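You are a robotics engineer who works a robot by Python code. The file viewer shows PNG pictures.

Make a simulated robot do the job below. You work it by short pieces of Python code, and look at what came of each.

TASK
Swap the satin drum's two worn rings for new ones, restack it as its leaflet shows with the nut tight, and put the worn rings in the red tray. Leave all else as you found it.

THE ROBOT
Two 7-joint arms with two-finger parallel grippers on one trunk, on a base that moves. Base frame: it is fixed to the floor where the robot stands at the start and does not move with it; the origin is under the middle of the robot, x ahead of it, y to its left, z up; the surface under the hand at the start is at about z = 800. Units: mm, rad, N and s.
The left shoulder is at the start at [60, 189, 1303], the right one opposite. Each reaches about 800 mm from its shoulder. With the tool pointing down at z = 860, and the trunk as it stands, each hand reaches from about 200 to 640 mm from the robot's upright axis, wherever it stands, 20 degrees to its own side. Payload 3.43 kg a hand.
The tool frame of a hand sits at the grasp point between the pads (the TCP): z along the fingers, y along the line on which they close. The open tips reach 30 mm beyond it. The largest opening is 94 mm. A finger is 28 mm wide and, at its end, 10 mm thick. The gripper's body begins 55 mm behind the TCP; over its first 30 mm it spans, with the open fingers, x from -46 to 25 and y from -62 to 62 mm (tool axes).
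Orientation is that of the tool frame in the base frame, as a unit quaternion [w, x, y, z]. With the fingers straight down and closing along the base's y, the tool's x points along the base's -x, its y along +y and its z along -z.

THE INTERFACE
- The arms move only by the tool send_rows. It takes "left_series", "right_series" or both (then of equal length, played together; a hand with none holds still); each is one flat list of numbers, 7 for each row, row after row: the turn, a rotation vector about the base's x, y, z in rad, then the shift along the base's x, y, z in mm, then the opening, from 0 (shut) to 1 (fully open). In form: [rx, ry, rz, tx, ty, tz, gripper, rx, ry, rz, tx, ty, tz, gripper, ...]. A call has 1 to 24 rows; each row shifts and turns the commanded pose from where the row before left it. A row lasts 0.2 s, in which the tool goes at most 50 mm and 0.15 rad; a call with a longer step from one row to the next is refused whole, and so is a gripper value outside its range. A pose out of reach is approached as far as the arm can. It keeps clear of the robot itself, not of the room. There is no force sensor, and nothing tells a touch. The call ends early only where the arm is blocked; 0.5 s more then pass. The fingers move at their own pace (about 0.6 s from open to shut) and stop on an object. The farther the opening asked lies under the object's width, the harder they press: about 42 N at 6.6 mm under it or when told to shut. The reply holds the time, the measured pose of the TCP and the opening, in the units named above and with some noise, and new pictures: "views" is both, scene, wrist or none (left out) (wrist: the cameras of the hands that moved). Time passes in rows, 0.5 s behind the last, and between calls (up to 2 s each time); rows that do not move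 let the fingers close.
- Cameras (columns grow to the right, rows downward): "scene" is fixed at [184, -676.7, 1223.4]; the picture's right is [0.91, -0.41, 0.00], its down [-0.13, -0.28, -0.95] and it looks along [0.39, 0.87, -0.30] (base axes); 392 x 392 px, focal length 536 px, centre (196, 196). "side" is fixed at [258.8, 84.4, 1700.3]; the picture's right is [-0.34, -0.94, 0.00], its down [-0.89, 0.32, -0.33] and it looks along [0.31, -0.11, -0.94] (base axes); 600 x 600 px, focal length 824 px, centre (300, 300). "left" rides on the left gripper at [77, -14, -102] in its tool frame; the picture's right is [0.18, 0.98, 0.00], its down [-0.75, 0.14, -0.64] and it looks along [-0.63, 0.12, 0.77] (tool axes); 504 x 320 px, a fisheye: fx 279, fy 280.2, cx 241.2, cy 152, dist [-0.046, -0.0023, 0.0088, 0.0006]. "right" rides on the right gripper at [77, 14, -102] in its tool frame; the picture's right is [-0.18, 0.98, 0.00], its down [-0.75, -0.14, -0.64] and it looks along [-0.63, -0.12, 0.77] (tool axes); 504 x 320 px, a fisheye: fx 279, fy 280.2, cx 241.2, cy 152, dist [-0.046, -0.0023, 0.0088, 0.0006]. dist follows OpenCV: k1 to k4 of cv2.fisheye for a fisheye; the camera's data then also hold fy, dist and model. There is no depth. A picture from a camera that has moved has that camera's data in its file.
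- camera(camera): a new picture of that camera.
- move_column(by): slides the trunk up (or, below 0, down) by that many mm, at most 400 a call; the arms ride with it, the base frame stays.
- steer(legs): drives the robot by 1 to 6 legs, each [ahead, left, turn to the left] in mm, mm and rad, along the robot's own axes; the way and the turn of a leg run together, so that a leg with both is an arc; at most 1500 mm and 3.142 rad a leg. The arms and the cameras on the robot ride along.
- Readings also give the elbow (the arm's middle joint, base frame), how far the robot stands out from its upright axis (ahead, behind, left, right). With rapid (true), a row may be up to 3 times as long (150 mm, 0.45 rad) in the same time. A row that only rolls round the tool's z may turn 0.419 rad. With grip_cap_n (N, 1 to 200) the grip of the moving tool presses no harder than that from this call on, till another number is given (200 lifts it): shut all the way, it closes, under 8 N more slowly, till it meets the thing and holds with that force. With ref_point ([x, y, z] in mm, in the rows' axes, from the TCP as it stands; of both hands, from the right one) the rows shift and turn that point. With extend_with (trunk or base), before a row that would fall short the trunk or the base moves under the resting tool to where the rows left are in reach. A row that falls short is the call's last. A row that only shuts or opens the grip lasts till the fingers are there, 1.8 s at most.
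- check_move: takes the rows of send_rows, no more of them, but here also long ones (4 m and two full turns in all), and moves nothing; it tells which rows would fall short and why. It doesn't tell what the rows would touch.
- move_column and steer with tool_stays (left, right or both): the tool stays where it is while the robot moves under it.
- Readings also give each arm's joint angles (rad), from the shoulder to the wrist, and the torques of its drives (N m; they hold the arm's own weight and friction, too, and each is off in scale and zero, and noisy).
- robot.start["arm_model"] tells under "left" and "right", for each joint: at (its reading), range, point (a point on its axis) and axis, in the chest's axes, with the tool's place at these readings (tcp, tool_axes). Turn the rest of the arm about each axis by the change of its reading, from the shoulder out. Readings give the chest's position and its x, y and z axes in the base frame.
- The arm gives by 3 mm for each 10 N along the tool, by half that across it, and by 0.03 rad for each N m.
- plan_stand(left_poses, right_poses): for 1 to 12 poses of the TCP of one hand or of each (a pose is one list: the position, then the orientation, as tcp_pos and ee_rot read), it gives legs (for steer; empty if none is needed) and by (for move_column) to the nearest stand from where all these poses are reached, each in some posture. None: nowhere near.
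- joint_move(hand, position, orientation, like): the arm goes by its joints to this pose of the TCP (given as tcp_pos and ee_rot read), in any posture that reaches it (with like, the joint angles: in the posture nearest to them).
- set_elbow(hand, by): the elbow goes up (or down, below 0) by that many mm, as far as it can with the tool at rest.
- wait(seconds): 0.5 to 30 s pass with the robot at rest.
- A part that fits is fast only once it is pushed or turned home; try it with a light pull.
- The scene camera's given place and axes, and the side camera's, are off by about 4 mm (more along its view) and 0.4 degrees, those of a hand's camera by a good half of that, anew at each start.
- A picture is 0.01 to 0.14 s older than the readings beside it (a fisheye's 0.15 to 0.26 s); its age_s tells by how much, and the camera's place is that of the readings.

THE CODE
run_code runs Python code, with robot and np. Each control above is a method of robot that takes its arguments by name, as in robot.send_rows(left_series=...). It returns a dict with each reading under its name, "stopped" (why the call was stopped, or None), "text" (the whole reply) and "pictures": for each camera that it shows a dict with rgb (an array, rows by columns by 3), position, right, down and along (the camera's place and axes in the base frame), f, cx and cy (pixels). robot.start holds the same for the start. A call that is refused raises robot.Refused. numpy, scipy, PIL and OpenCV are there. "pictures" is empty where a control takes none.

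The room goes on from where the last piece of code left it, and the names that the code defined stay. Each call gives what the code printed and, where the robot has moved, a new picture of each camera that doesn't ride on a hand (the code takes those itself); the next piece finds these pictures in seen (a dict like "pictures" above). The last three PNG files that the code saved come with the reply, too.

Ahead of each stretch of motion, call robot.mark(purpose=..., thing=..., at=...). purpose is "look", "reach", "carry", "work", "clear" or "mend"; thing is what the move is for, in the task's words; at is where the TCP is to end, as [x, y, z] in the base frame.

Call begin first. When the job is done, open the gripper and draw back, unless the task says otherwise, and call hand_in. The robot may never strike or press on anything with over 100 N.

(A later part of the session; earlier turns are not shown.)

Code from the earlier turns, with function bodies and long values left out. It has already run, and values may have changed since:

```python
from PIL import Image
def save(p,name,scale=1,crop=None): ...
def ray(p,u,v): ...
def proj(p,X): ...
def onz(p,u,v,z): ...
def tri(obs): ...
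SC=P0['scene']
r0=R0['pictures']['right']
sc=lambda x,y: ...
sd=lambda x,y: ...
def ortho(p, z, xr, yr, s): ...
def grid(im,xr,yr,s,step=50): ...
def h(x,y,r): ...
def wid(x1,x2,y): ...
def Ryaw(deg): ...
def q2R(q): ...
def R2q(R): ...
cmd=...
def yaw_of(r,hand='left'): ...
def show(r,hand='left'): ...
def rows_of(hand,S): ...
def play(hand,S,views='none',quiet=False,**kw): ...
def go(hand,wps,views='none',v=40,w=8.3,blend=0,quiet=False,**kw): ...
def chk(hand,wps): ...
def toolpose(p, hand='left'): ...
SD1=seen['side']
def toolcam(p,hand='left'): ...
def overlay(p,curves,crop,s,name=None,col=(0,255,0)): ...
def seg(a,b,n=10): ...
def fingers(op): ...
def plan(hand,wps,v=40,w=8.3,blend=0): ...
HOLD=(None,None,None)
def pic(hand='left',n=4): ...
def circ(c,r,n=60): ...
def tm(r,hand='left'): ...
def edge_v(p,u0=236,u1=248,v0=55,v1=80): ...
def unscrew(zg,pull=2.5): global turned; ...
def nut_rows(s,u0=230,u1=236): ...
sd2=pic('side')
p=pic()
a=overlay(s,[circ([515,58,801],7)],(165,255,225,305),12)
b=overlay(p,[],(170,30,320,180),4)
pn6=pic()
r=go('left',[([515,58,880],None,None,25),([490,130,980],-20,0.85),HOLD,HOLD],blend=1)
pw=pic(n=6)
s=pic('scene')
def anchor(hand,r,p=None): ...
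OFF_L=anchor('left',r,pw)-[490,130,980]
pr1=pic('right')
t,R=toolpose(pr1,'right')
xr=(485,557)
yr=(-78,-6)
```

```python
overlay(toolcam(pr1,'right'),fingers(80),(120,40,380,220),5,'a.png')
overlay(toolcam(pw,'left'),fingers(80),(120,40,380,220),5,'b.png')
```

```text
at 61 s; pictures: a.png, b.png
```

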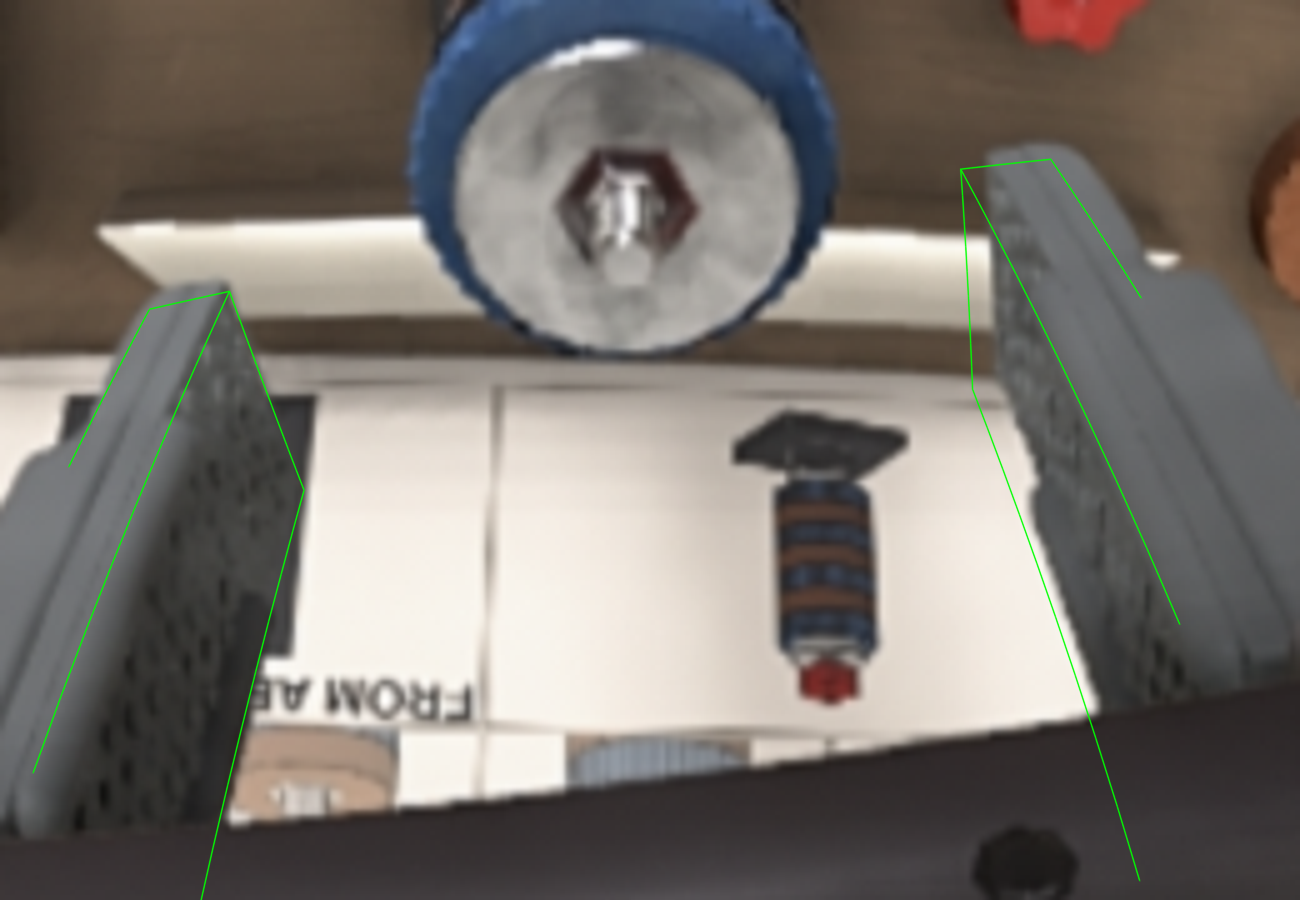

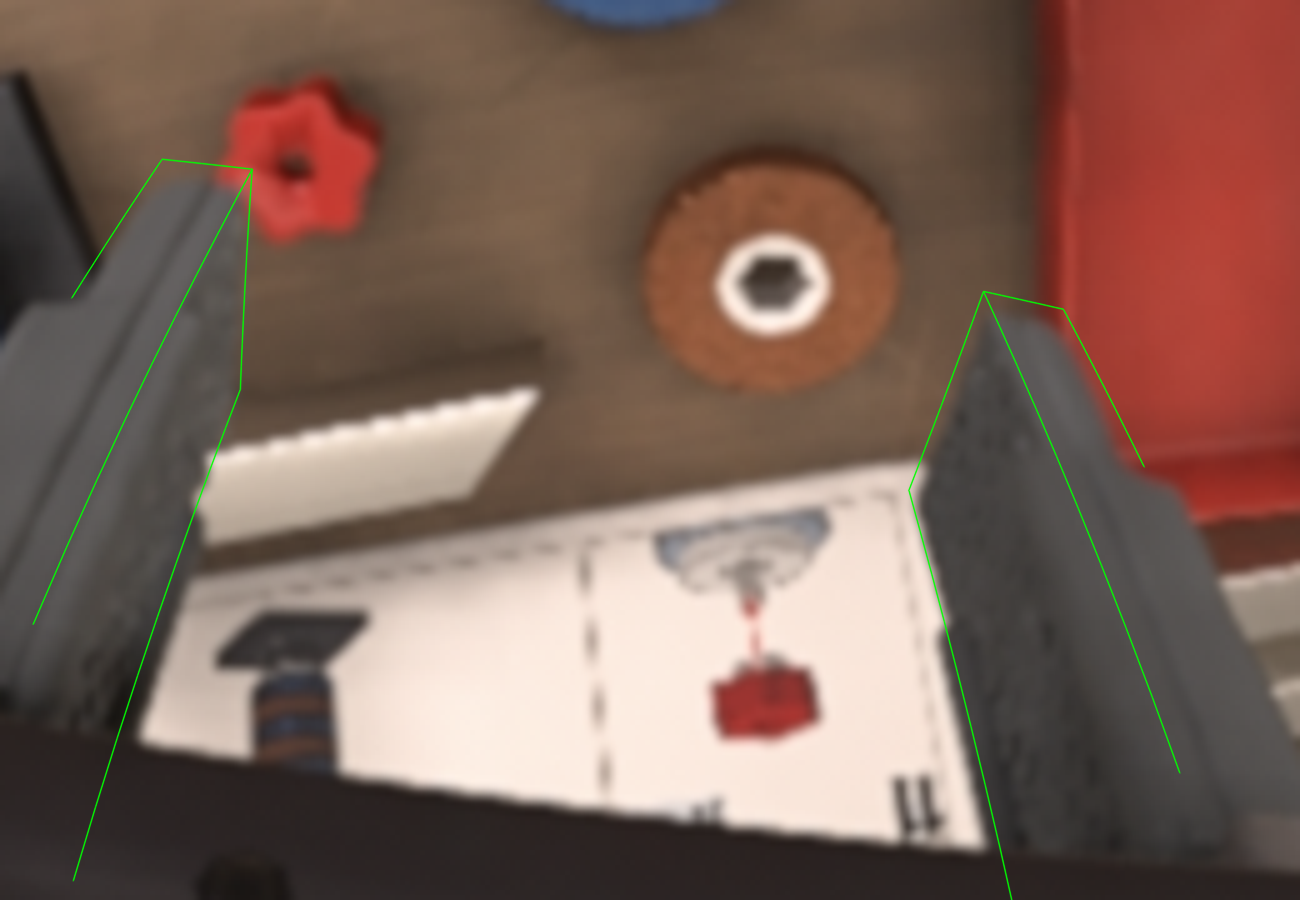

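```python
rr=go('right',[([521.4,-41.2,965],None,None,20),([521.4,-41.2,953.5],None,0.72,8),HOLD,HOLD])
pr2=pic('right'); print(toolpose(pr2,'right')[0].round(1)); s=pic('scene')
a=overlay(s,[],(190,205,265,270),10)
b=overlay(pr2,[],(150,30,340,192),4)
Image.fromarray(np.hstack([a[:648],b])).save('a.png')
```

```text
t 62.2 right tcp [520.8, -40.7, 954.7] err [-0.6  0.5  1.2] yaw 14.9 (cmd 15.0) tilt [-0.33 -0.16] open 68.1 stopped None
   q [-0.312, 1.127, 0.258, 1.183, 0.0, 0.576, 0.051] tau [-0.14, -16.32, -6.97, -2.47, -0.04, -0.11, -0.1]
[519.9 -42.2 953.1]
at 62 s; pictures: scene, side, a.png
```

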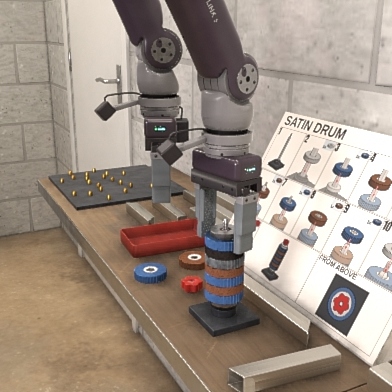

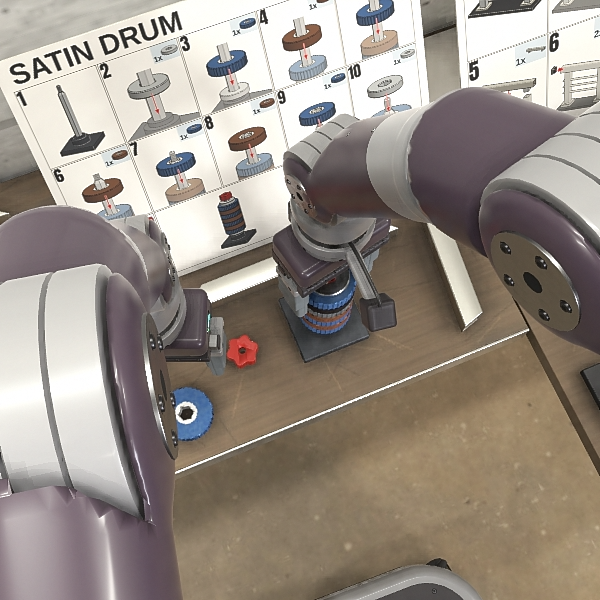

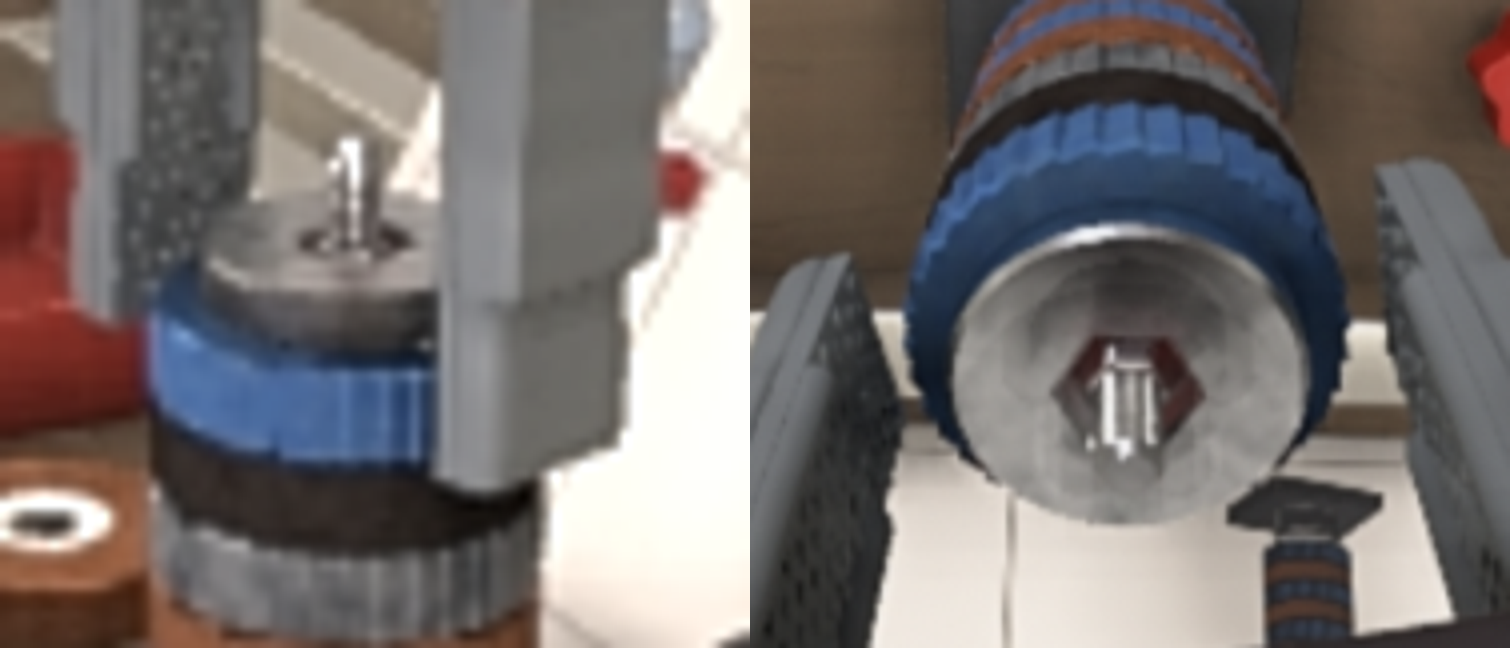

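```python
def zat(p,u,v,xy):
    o,d=ray(p,u,v); t=np.linalg.norm(np.array(xy)-o[:2])/np.linalg.norm(d[:2]); return o+t*d
print(zat(s,237,254.2,[518.9,-81.2]), zat(s,190+34,205+46.6,[522-29*0.47,-39-29*0.88]), zat(s,190+34,205+36.6,[522-29*0.47,-39-29*0.88]))
```

```text
[517.18364301 -80.23799783 923.03178646] [505.82893546 -63.1803299  922.20882843] [505.61757221 -63.06950325 937.3006177 ]
at 62 s; pictures: none, as the robot has not moved
```

```python
rr=go('right',[([521.4,-41.2,955],None,None),(None,None,0),HOLD,HOLD],grip_cap_n=25)
pr3=pic('right'); print(toolpose(pr3,'right')[0].round(1))
R_GRIP=dict(p=cmd['right']['p'].copy(),meas=(np.array(rr['right_tcp_pos'])+toolpose(pr3,'right')[0])/2)
robot.mark(purpose='carry',thing='top blue ring with the flange',at=[450,-190,1020])
rr=go('right',[([521.4,-41.2,967],None,None,4),HOLD,HOLD])
pr4=pic('right'); print(toolpose(pr4,'right')[0].round(1)); s=pic('scene')
a=overlay(s,[],(190,205,265,270),7)
Image.fromarray(np.hstack([a[:450]]+[overlay(p,[],(170,30,320,180),3) for p in(pr3,pr4)])).save('a.png')
```

```text
t 63.7 right tcp [518.9, -40.1, 956.2] err [-2.5  1.1  1.2] yaw 14.9 (cmd 15.0) tilt [ 0.14 -0.21] open 56.3 stopped None
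   q [-0.314, 1.115, 0.264, 1.194, -0.009, 0.565, 0.061] tau [-0.68, -14.19, -5.67, -1.57, 0.11, 0.29, -0.11]
[521.5 -40.4 955.4]
t 64.8 right tcp [519.4, -41.4, 967.4] err [-2.  -0.2  0.4] yaw 14.9 (cmd 15.0) tilt [-0.08 -0.24] open 56.3 stopped None
   q [-0.314, 1.089, 0.26, 1.21, -0.007, 0.585, 0.059] tau [-0.85, -16.32, -7.41, -3.21, 0.12, -0.05, -0.08]
[520.7 -40.8 967.6]
at 65 s; pictures: scene, side, a.png
```

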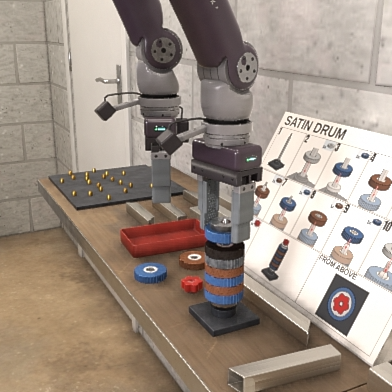

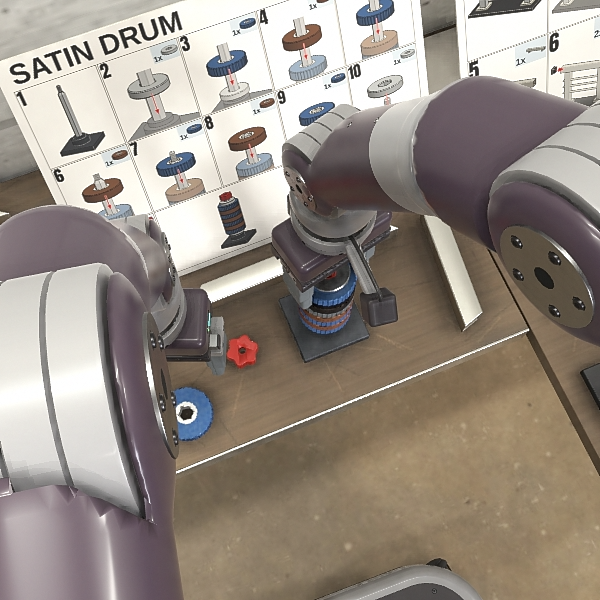

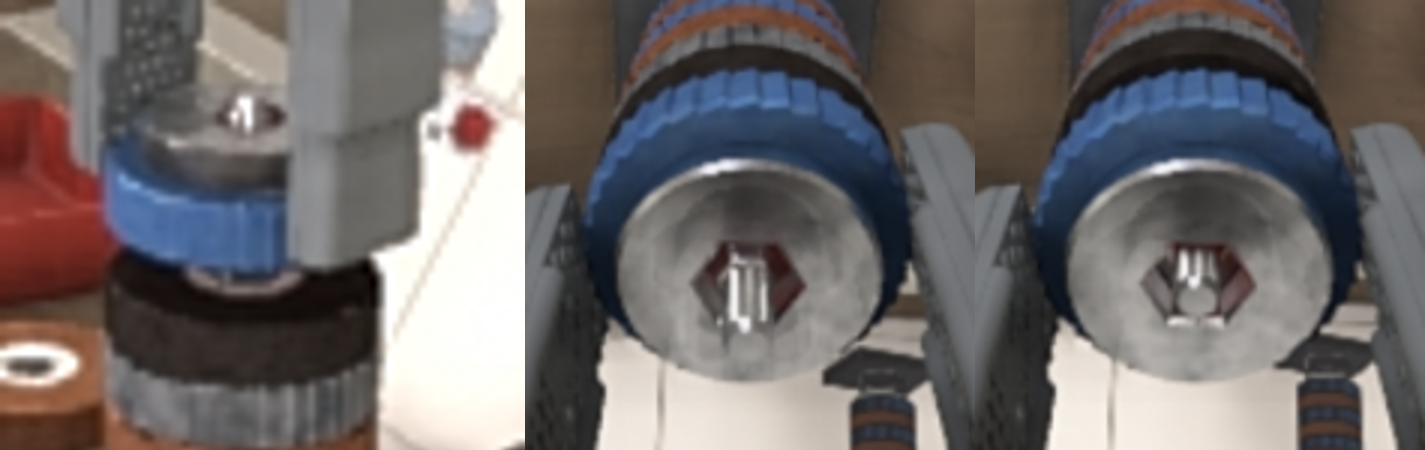

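```python
def ease(hand,pts,n,yaw=None,g=None):
    """smooth path through pts (corners rounded), n rows, easing in and out"""
    from scipy.interpolate import BSpline
    c=cmd[hand]; P=np.array([c['p']]+[np.array(q,float) for q in pts]); k=min(2,len(P)-1)
    kn=np.r_[[0]*k,np.linspace(0,1,len(P)-k+1),[1]*k]; C=BSpline(kn,P,k)(np.linspace(0,1,400))
    L=np.r_[0,np.cumsum(np.linalg.norm(np.diff(C,axis=0),axis=1))]
    u=np.arange(1,n+1)/n; e=0.5-0.5*np.cos(np.pi*u)
    S=np.c_[np.array([np.interp(e*L[-1],L,C[:,i]) for i in range(3)]).T, c['yaw']+((c['yaw'] if yaw is None else yaw)-c['yaw'])*(0.5*u+0.5*e), np.full(n,c['g'] if g is None else g)]
    return S
def dwell(S,n=2): return np.vstack([S]+[S[-1:]]*n)
S1=plan('right',[([521.4,-41.2,1002],None,None,7),HOLD])
rr=play('right',S1); pr5=pic('right'); print(toolpose(pr5,'right')[0].round(1))
rr=play('right',dwell(ease('right',[[521.4,-41.2,1022],[460,-215,1022]],10),1))
pr6=pic('right'); print(toolpose(pr6,'right')[0].round(1))
Image.fromarray(np.hstack([overlay(p,[],(170,30,320,180),3) for p in(pr4,pr5,pr6)])).save('a.png')
sd3=pic('side',8); s3b=pic('scene',8)
xr=(490,556);yr=(-72,-6)
Image.fromarray(np.hstack([grid(ortho(sd3,922,xr,yr,10),xr,yr,10,10),overlay(s3b,[],(195,205,255,271),10)])).save('b.png')
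```

```text
t 66.2 right tcp [521.3, -40.2, 1002.7] err [-0.1  1.   0.7] yaw 14.9 (cmd 15.0) tilt [-0.1  -0.13] open 56.3 stopped None
   q [-0.314, 0.998, 0.258, 1.264, -0.003, 0.621, 0.056] tau [-0.4, -15.5, -7.64, -3.36, -0.09, 0.04, -0.05]
[ 521.   -40.8 1000.9]
t 69.2 right tcp [459.0, -213.6, 1022.4] err [-1.   1.4  0.4] yaw 14.9 (cmd 15.0) tilt [-0.1  -0.13] open 56.3 stopped None
   q [0.061, 0.703, 0.419, 1.621, -0.005, 0.396, -0.316] tau [-0.22, -13.49, -6.1, -1.7, 0.03, -0.06, -0.13]
[ 459.5 -215.3 1022. ]
at 69 s; pictures: scene, side, a.png, b.png
```

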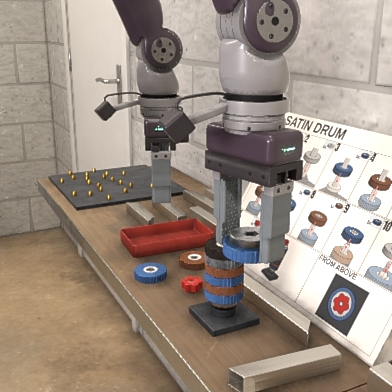

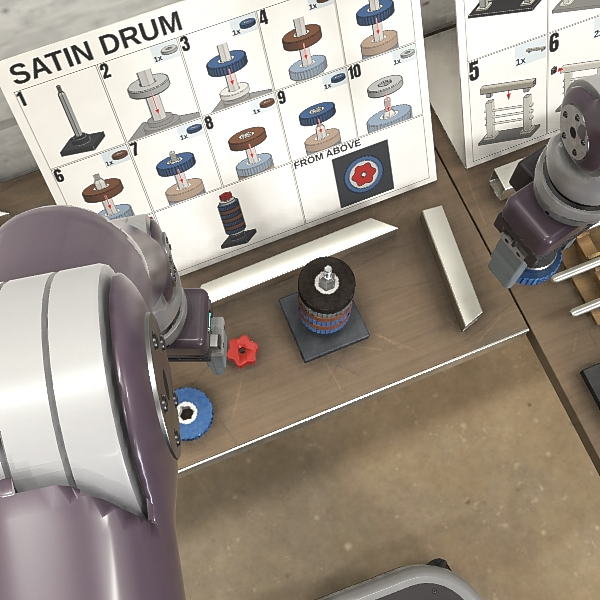

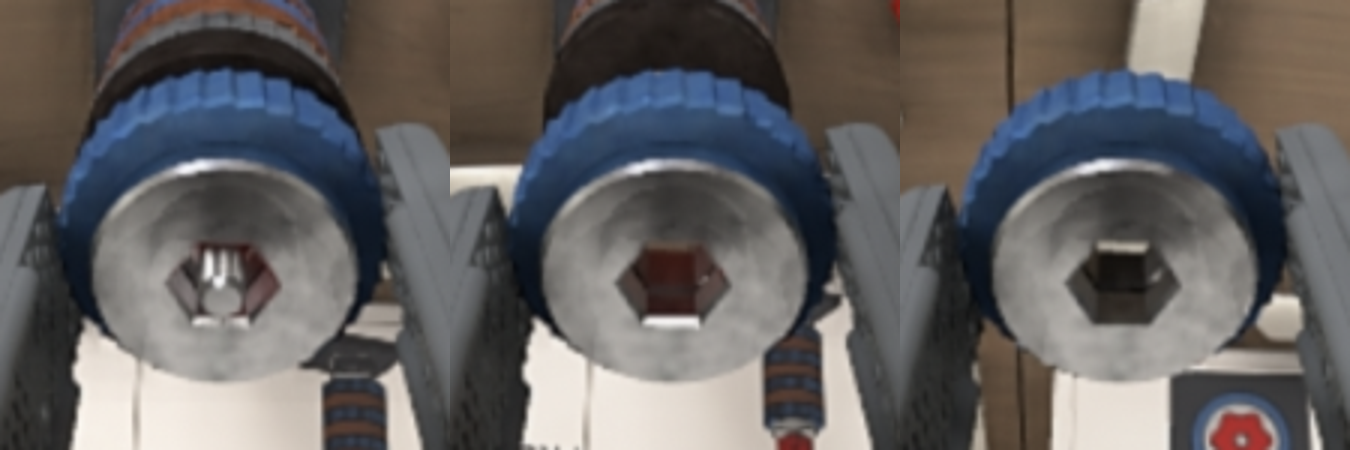

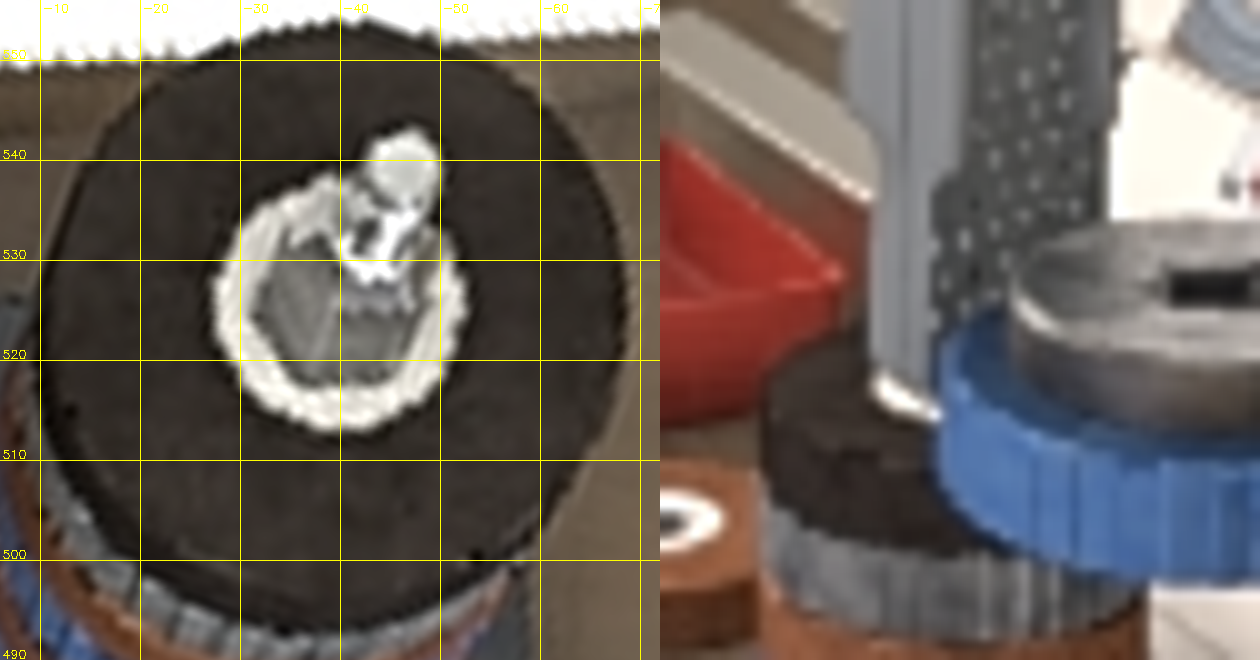

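```python
xr=(450,660);yr=(200,335)
for z in(830,):
    Image.fromarray(np.hstack([grid(ortho(p,z,xr,yr,3),xr,yr,3,20) for p in(pw,SD1,r0,SC)])).save('a.png')
xr=(430,600);yr=(100,200)
Image.fromarray(np.hstack([grid(ortho(p,814,xr,yr,5),xr,yr,5,20) for p in(pw,pr1,sd3)])).save('b.png')
```

```text
at 69 s; pictures: a.png, b.png
```

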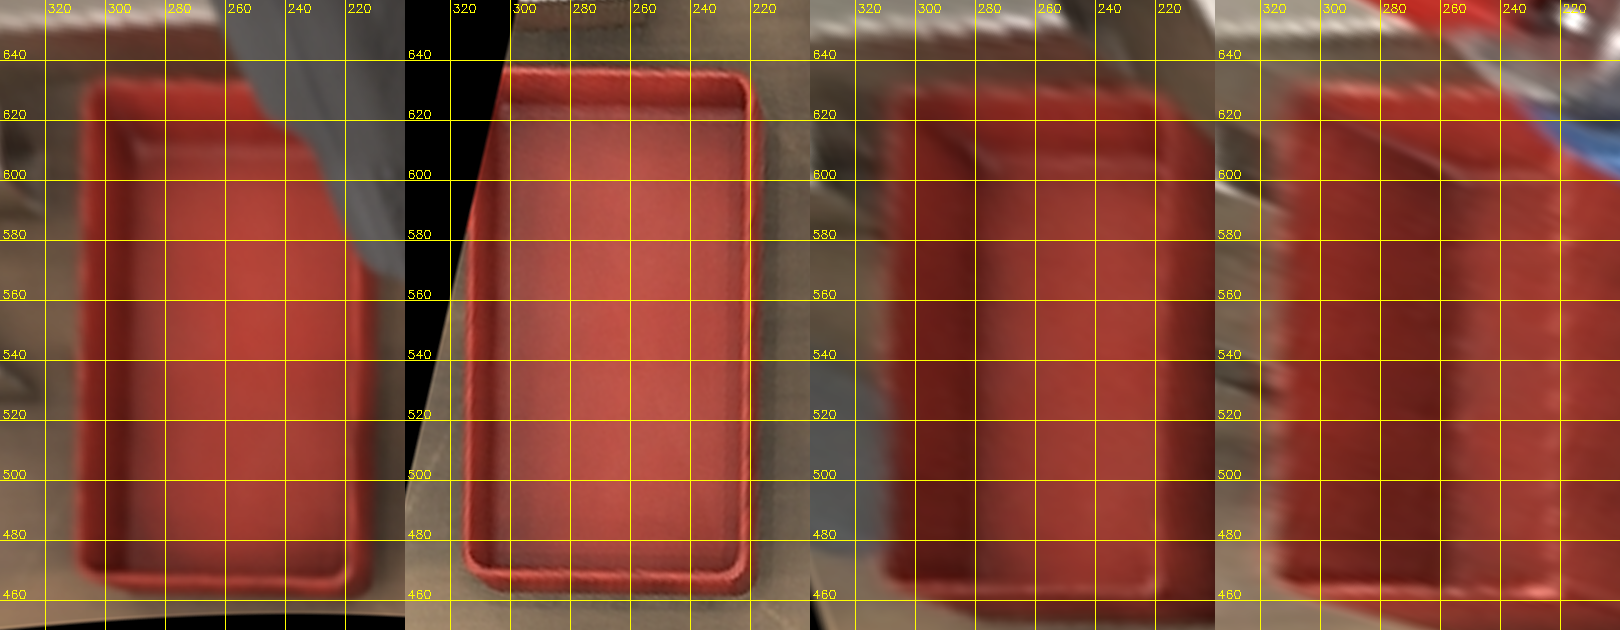

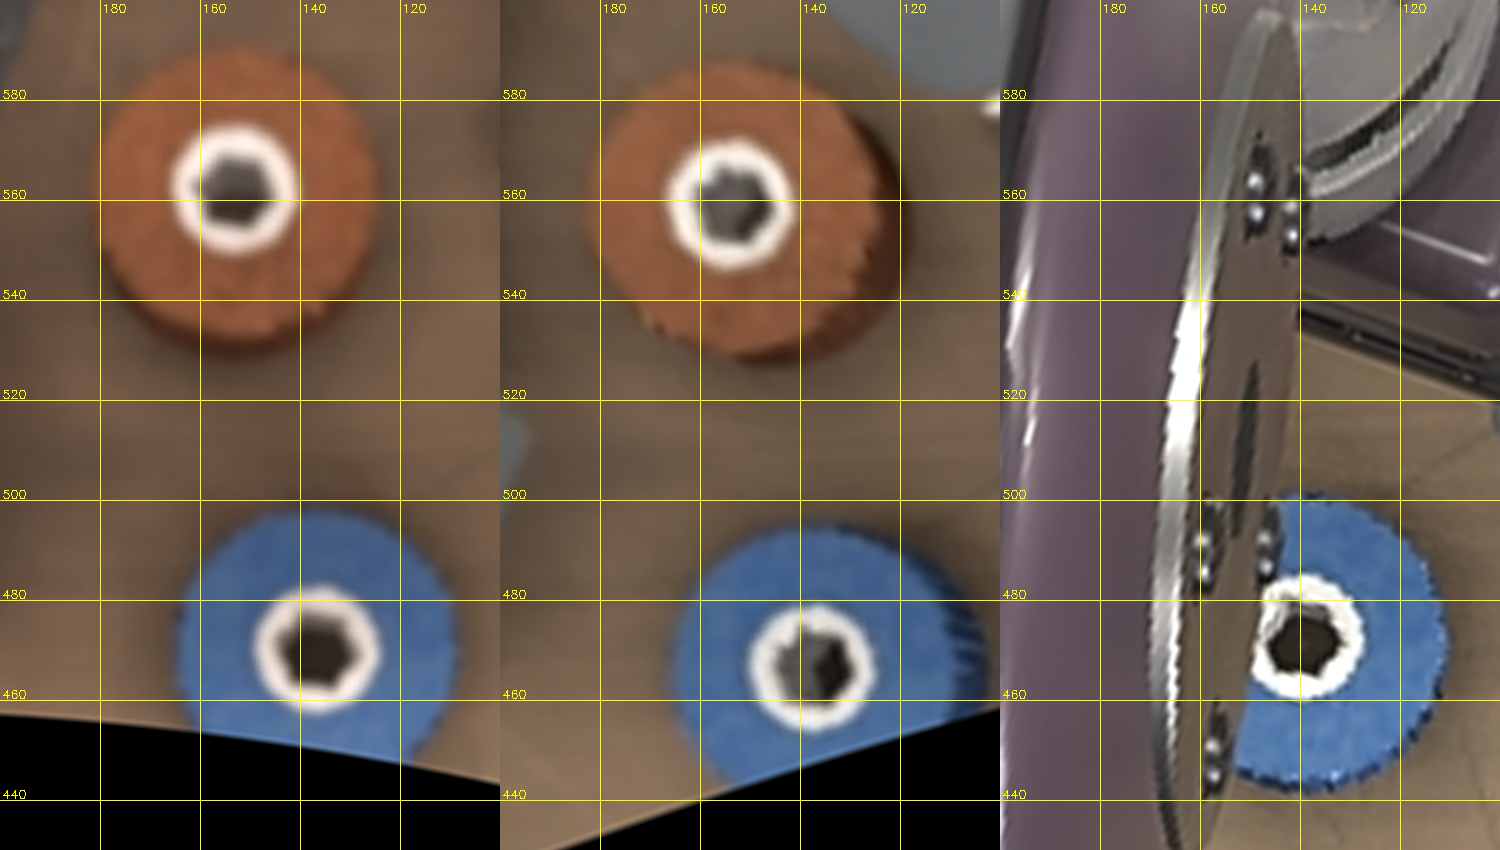

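```python
chk('left',[([521,-42,1005],-20,0.8),([521,-42,927.5],None,None),([521,-42,1005],None,None),([584,262,900],-50,None),([584,262,834],None,None),([513,263,834],None,None),([561,153,832],-27,None)])
robot.mark(purpose='reach',thing='the two worn rings',at=[521,-42,927.5])
r=play('left',dwell(ease('left',[[510,40,1020],[521,-42,1012],[521,-42,990]],8),2))
pl1=pic(); print(toolpose(pl1)[0].round(1))
xr=(485,557);yr=(-78,-6)
Image.fromarray(np.hstack([grid(ortho(pl1,922,xr,yr,9),xr,yr,9,10),overlay(pl1,[],(160,0,322,162),4)])).save('b.png')
```

```text
every row is in reach
t 71.3 left tcp [522.3, -41.6, 989.4] err [ 1.3  0.4 -0.6] yaw -20.1 (cmd -20.0) tilt [0.13 0.09] open 80.1 stopped None
   q [-0.464, 1.124, 0.241, 1.04, -0.005, 0.731, 0.115] tau [0.16, -16.49, -10.18, -3.12, 0.18, -0.09, 0.0]
[521.9 -42.8 988.6]
at 71 s; pictures: scene, side, b.png
```

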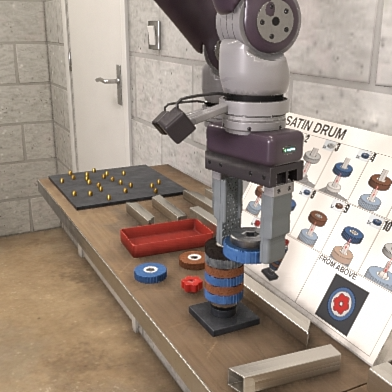

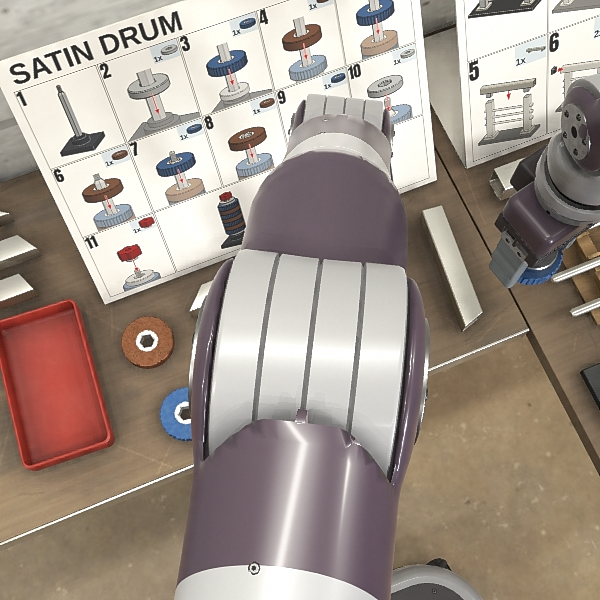

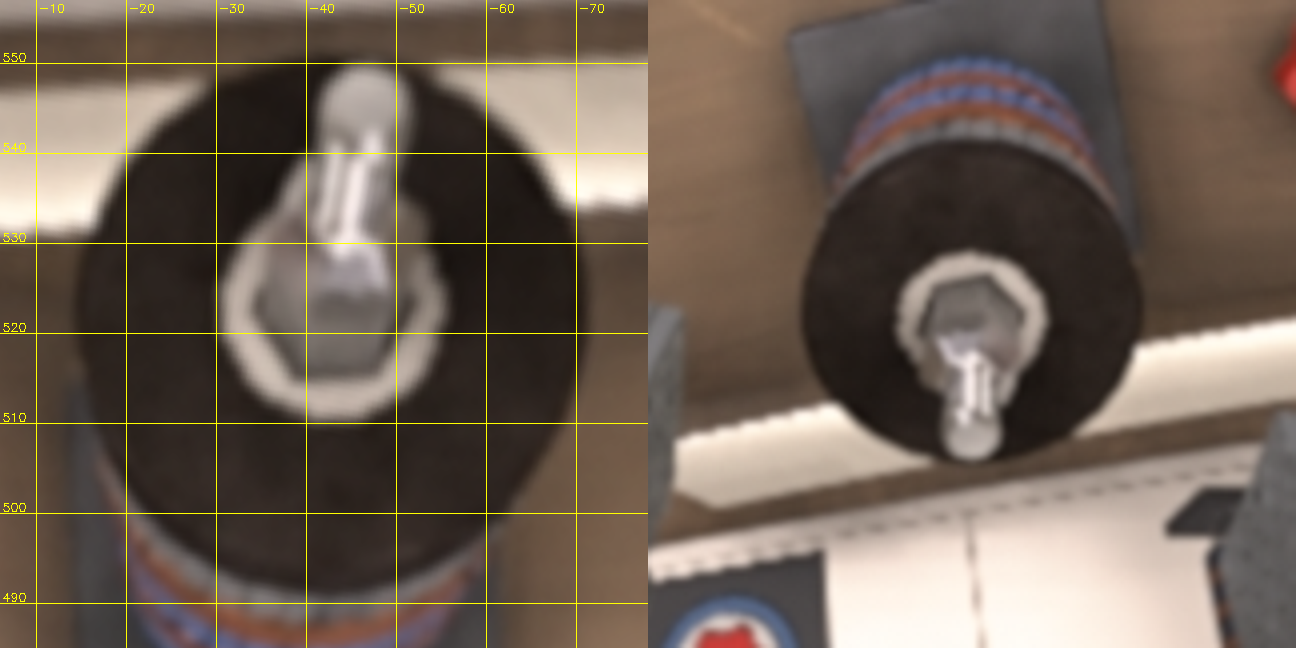

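```python
SX,SY=520.2,-41.8
r=go('left',[([SX,SY,945],None,None,20),([SX,SY,929],None,0.72,8),HOLD,HOLD])
pl2=pic(); print(toolpose(pl2)[0].round(1)); s=pic('scene')
a=overlay(s,[],(190,225,265,290),10)
b=overlay(pl2,[],(150,40,340,202),4)
Image.fromarray(np.hstack([a[:648],b])).save('a.png')
```

```text
t 73.0 left tcp [520.9, -40.8, 927.4] err [ 0.7  1.  -1.6] yaw -19.7 (cmd -20.0) tilt [-0.07  0.25] open 67.6 stopped None
   q [-0.464, 1.302, 0.23, 0.916, -0.005, 0.693, 0.126] tau [-0.33, -16.75, -9.95, -3.03, 0.07, -0.04, 0.02]
[520.4 -41.7 928.6]
at 73 s; pictures: scene, side, a.png
```

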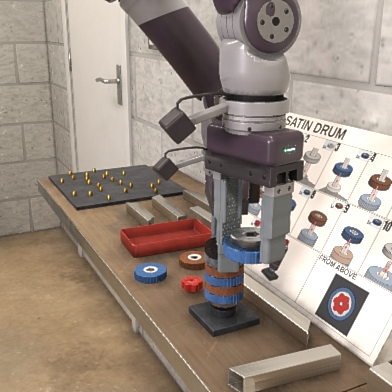

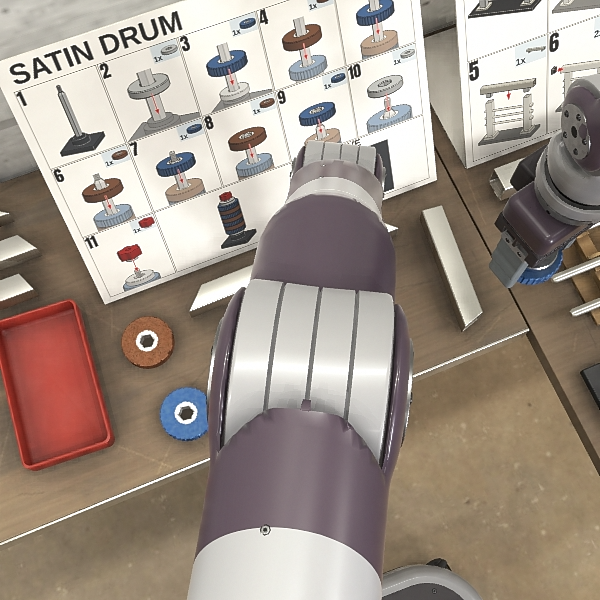

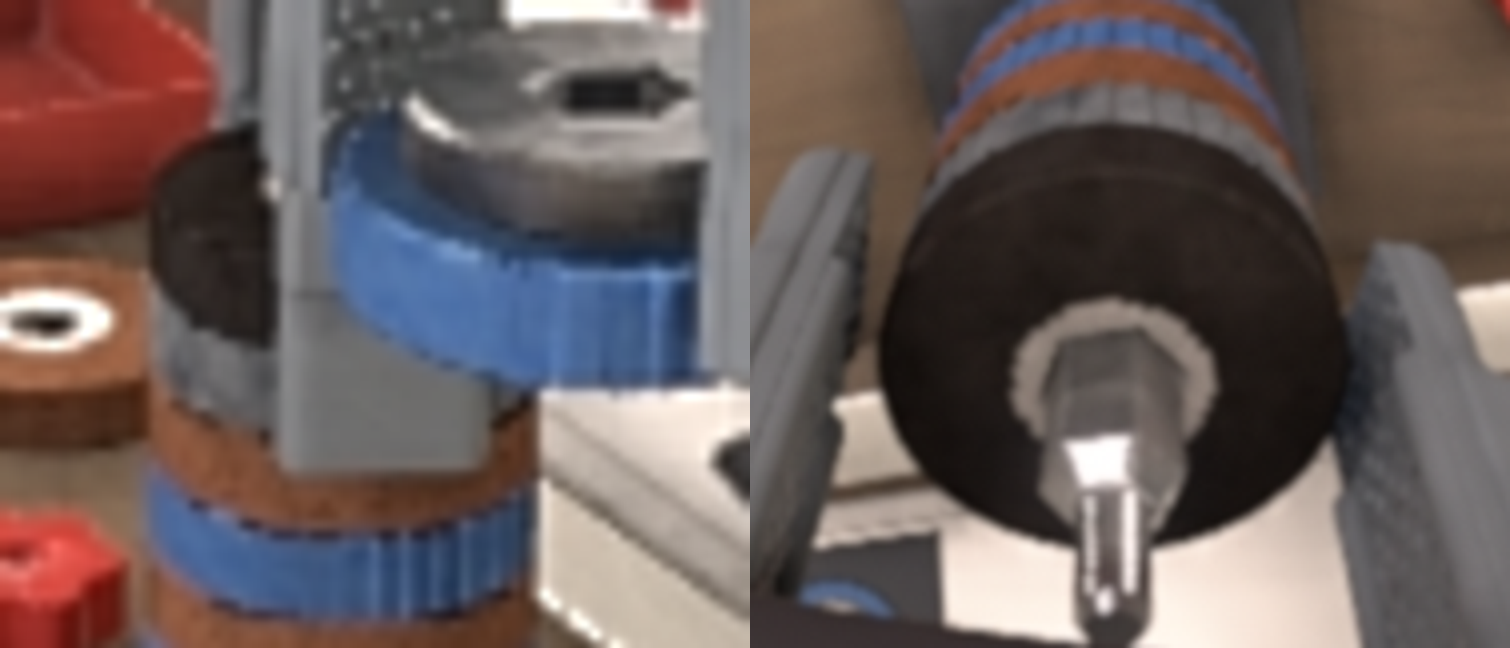

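```python
r=go('left',[([SX,SY,929.7],None,None),(None,None,0),HOLD,HOLD],grip_cap_n=25)
pl3=pic(); print(toolpose(pl3)[0].round(1))
robot.mark(purpose='carry',thing='the two worn rings',at=[584,262,835])
r=go('left',[([SX,SY,950],None,None,7),HOLD,HOLD])
pl4=pic(); print(toolpose(pl4)[0].round(1)); s=pic('scene')
a=overlay(s,[],(190,225,265,290),7)
Image.fromarray(np.hstack([a[:450]]+[overlay(p,[],(160,40,330,190),3) for p in(pl3,pl4)])).save('a.png')
```

```text
t 74.3 left tcp [521.3, -40.7, 928.4] err [ 1.1  1.1 -1.3] yaw -19.8 (cmd -20.0) tilt [0.13 0.09] open 56.9 stopped None
   q [-0.464, 1.292, 0.236, 0.925, -0.005, 0.684, 0.122] tau [-0.76, -16.02, -10.11, -3.39, 0.17, -0.17, 0.04]
[520.9 -40.7 927.9]
t 75.4 left tcp [521.1, -40.7, 950.1] err [0.9 1.1 0.1] yaw -19.8 (cmd -20.0) tilt [0.13 0.09] open 56.9 stopped None
   q [-0.464, 1.227, 0.244, 0.972, -0.005, 0.693, 0.122] tau [-0.9, -16.85, -11.1, -4.17, 0.15, -0.15, 0.05]
[520.3 -42.1 949. ]
at 75 s; pictures: scene, side, a.png
```

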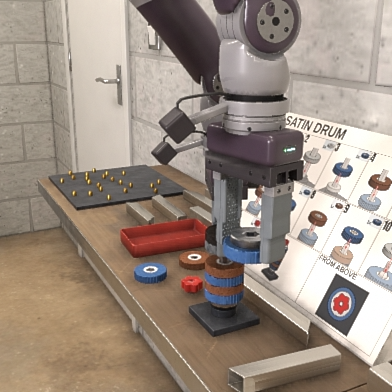

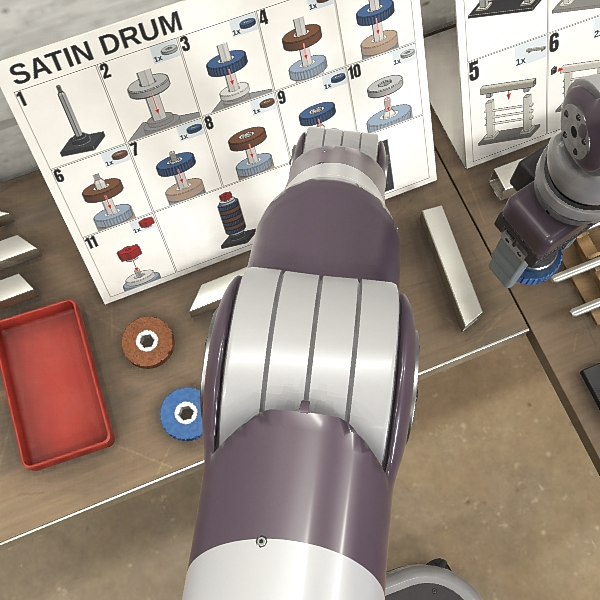

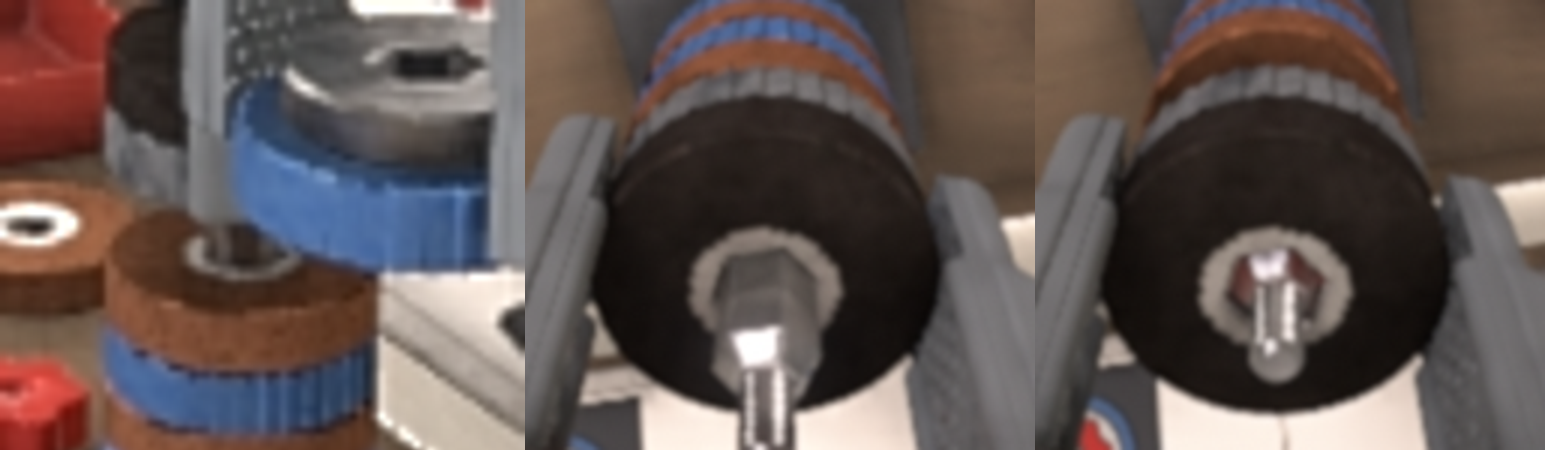

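```python
r=go('left',[([SX,SY,1003],None,None,11),HOLD,HOLD])
pl5=pic(); print(toolpose(pl5)[0].round(1)); ref5=r
r=play('left',dwell(ease('left',[[SX,SY,1025],[550,150,1010],[582,262,950],[582,262,880]],14,yaw=-50),2))
pl6=pic(); print(toolpose(pl6)[0].round(1))
xr=(450,660);yr=(200,335)
Image.fromarray(np.hstack([grid(ortho(pl6,830,xr,yr,3),xr,yr,3,20),overlay(pl5,[],(160,0,330,210),3)])).save('a.png')
save(pl6,'b.png',2)
```

```text
t 77.0 left tcp [520.7, -40.2, 1001.6] err [ 0.5  1.6 -1.4] yaw -19.8 (cmd -20.0) tilt [ 0.11 -0.02] open 56.9 stopped None
   q [-0.464, 1.084, 0.251, 1.065, -0.005, 0.737, 0.12] tau [-0.2, -16.59, -10.17, -3.62, 0.04, 0.02, 0.1]
[ 520.3  -41.3 1000.8]
t 80.9 left tcp [582.3, 261.9, 879.8] err [ 0.3 -0.1 -0.2] yaw -49.8 (cmd -50.0) tilt [-0.31  0.14] open 56.9 stopped None
   q [0.141, 1.548, 0.143, 0.681, -0.003, 0.77, -1.009] tau [-0.41, -16.71, -10.32, -3.73, 0.03, 0.09, 0.02]
[581.1 261.4 879.8]
at 81 s; pictures: scene, side, a.png, b.png
```

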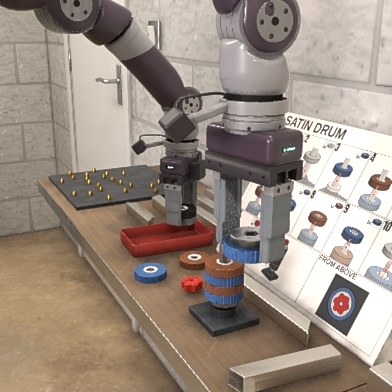

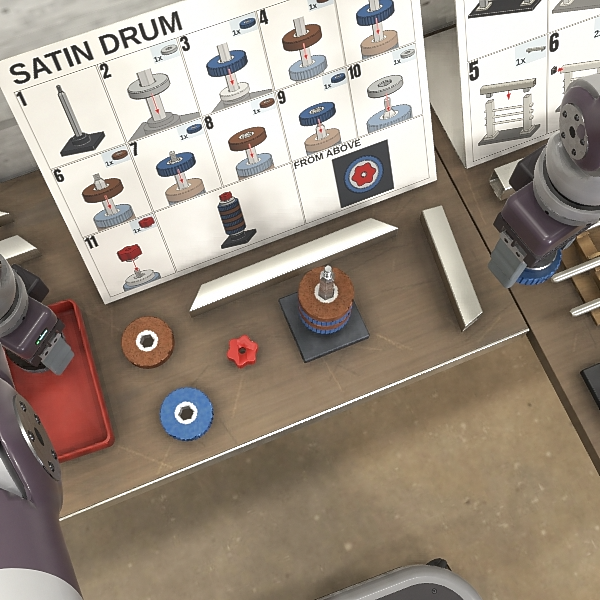

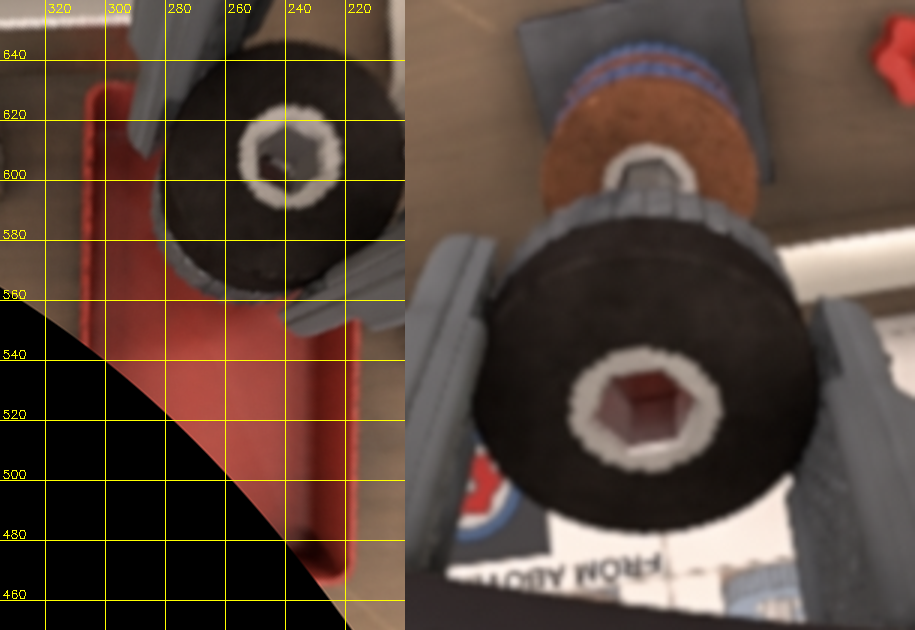

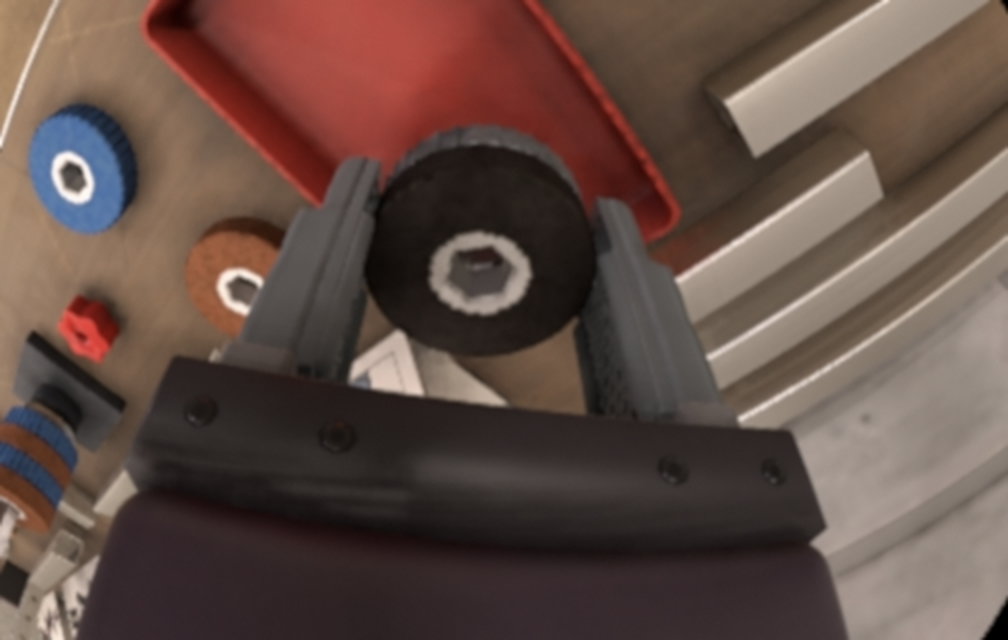

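```python
sd4=pic('side',8)
r=go('left',[([582,262.3,845],None,None,18),([582,262.3,835.5],None,None,4),HOLD,HOLD])
p=pic(); print(toolpose(p)[0].round(1))
save(p,'b.png',2)
```

```text
t 82.4 left tcp [584.1, 263.5, 838.9] err [2.1 1.2 3.4] yaw -49.8 (cmd -50.0) tilt [-0.06  0.15] open 56.9 stopped None
   q [0.141, 1.852, -0.024, 0.429, -0.003, 0.883, -1.009] tau [0.03, -13.23, -7.95, -3.05, 0.15, -0.58, 0.02]
[583.7 263.2 837.4]
at 82 s; pictures: scene, side, b.png
```

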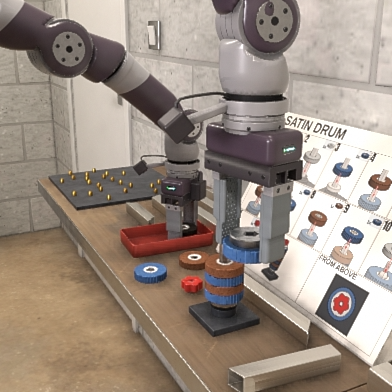

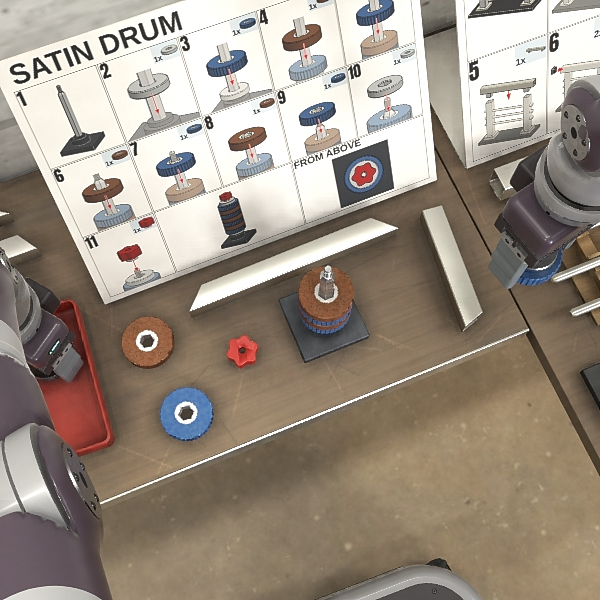

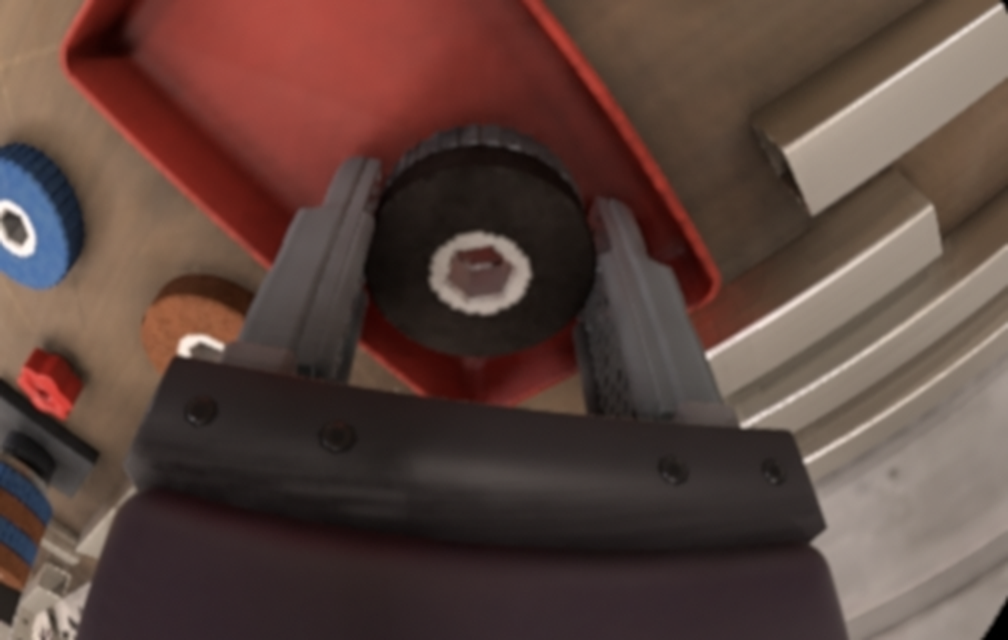

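```python
robot.mark(purpose='reach',thing='worn black ring',at=[583,263,852])
r=go('left',[([582,262.3,837.5],None,None),(None,None,0.68),([582,262.3,851.5],None,None,14),HOLD])
r=go('left',[(None,None,0),HOLD])
p=pic(); t0=anchor('left',r,p); print(t0)
robot.mark(purpose='carry',thing='worn black ring',at=[513,263,838])
r=play('left',dwell(ease('left',[[t0[0],t0[1],866],[512,263,866],[512,263,842]],7),1))
pl7=pic(); print(toolpose(pl7)[0].round(1))
Image.fromarray(np.vstack([overlay(q,[],(60,0,420,220),3) for q in(p,pl7)])).save('b.png')
```

```text
t 83.9 left tcp [581.9, 263.5, 849.8] err [-0.1  1.2 -1.7] yaw -49.8 (cmd -50.0) tilt [-0.1   0.05] open 64.0 stopped None
   q [0.141, 1.712, 0.072, 0.541, -0.005, 0.817, -1.007] tau [-0.04, -16.47, -9.85, -4.04, 0.06, -0.02, -0.01]
t 84.9 left tcp [582.2, 262.9, 849.8] err [ 0.2  0.6 -1.7] yaw -49.7 (cmd -50.0) tilt [-0.31  0.14] open 56.4 stopped None
   q [0.141, 1.716, 0.068, 0.538, -0.005, 0.822, -1.005] tau [-0.46, -15.22, -9.69, -3.91, 0.19, -0.2, 0.03]
[582.54354537 262.38130843 850.2793459 ]
t 86.8 left tcp [513.0, 263.7, 841.6] err [ 1.   0.7 -0.4] yaw -49.7 (cmd -50.0) tilt [-0.31  0.14] open 56.4 stopped None
   q [0.164, 1.37, 0.384, 0.93, -0.007, 0.459, -1.025] tau [-0.51, -15.05, -8.84, -2.8, 0.02, -0.06, 0.13]
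[511.6 263.  841.3]
at 87 s; pictures: scene, side, b.png
```

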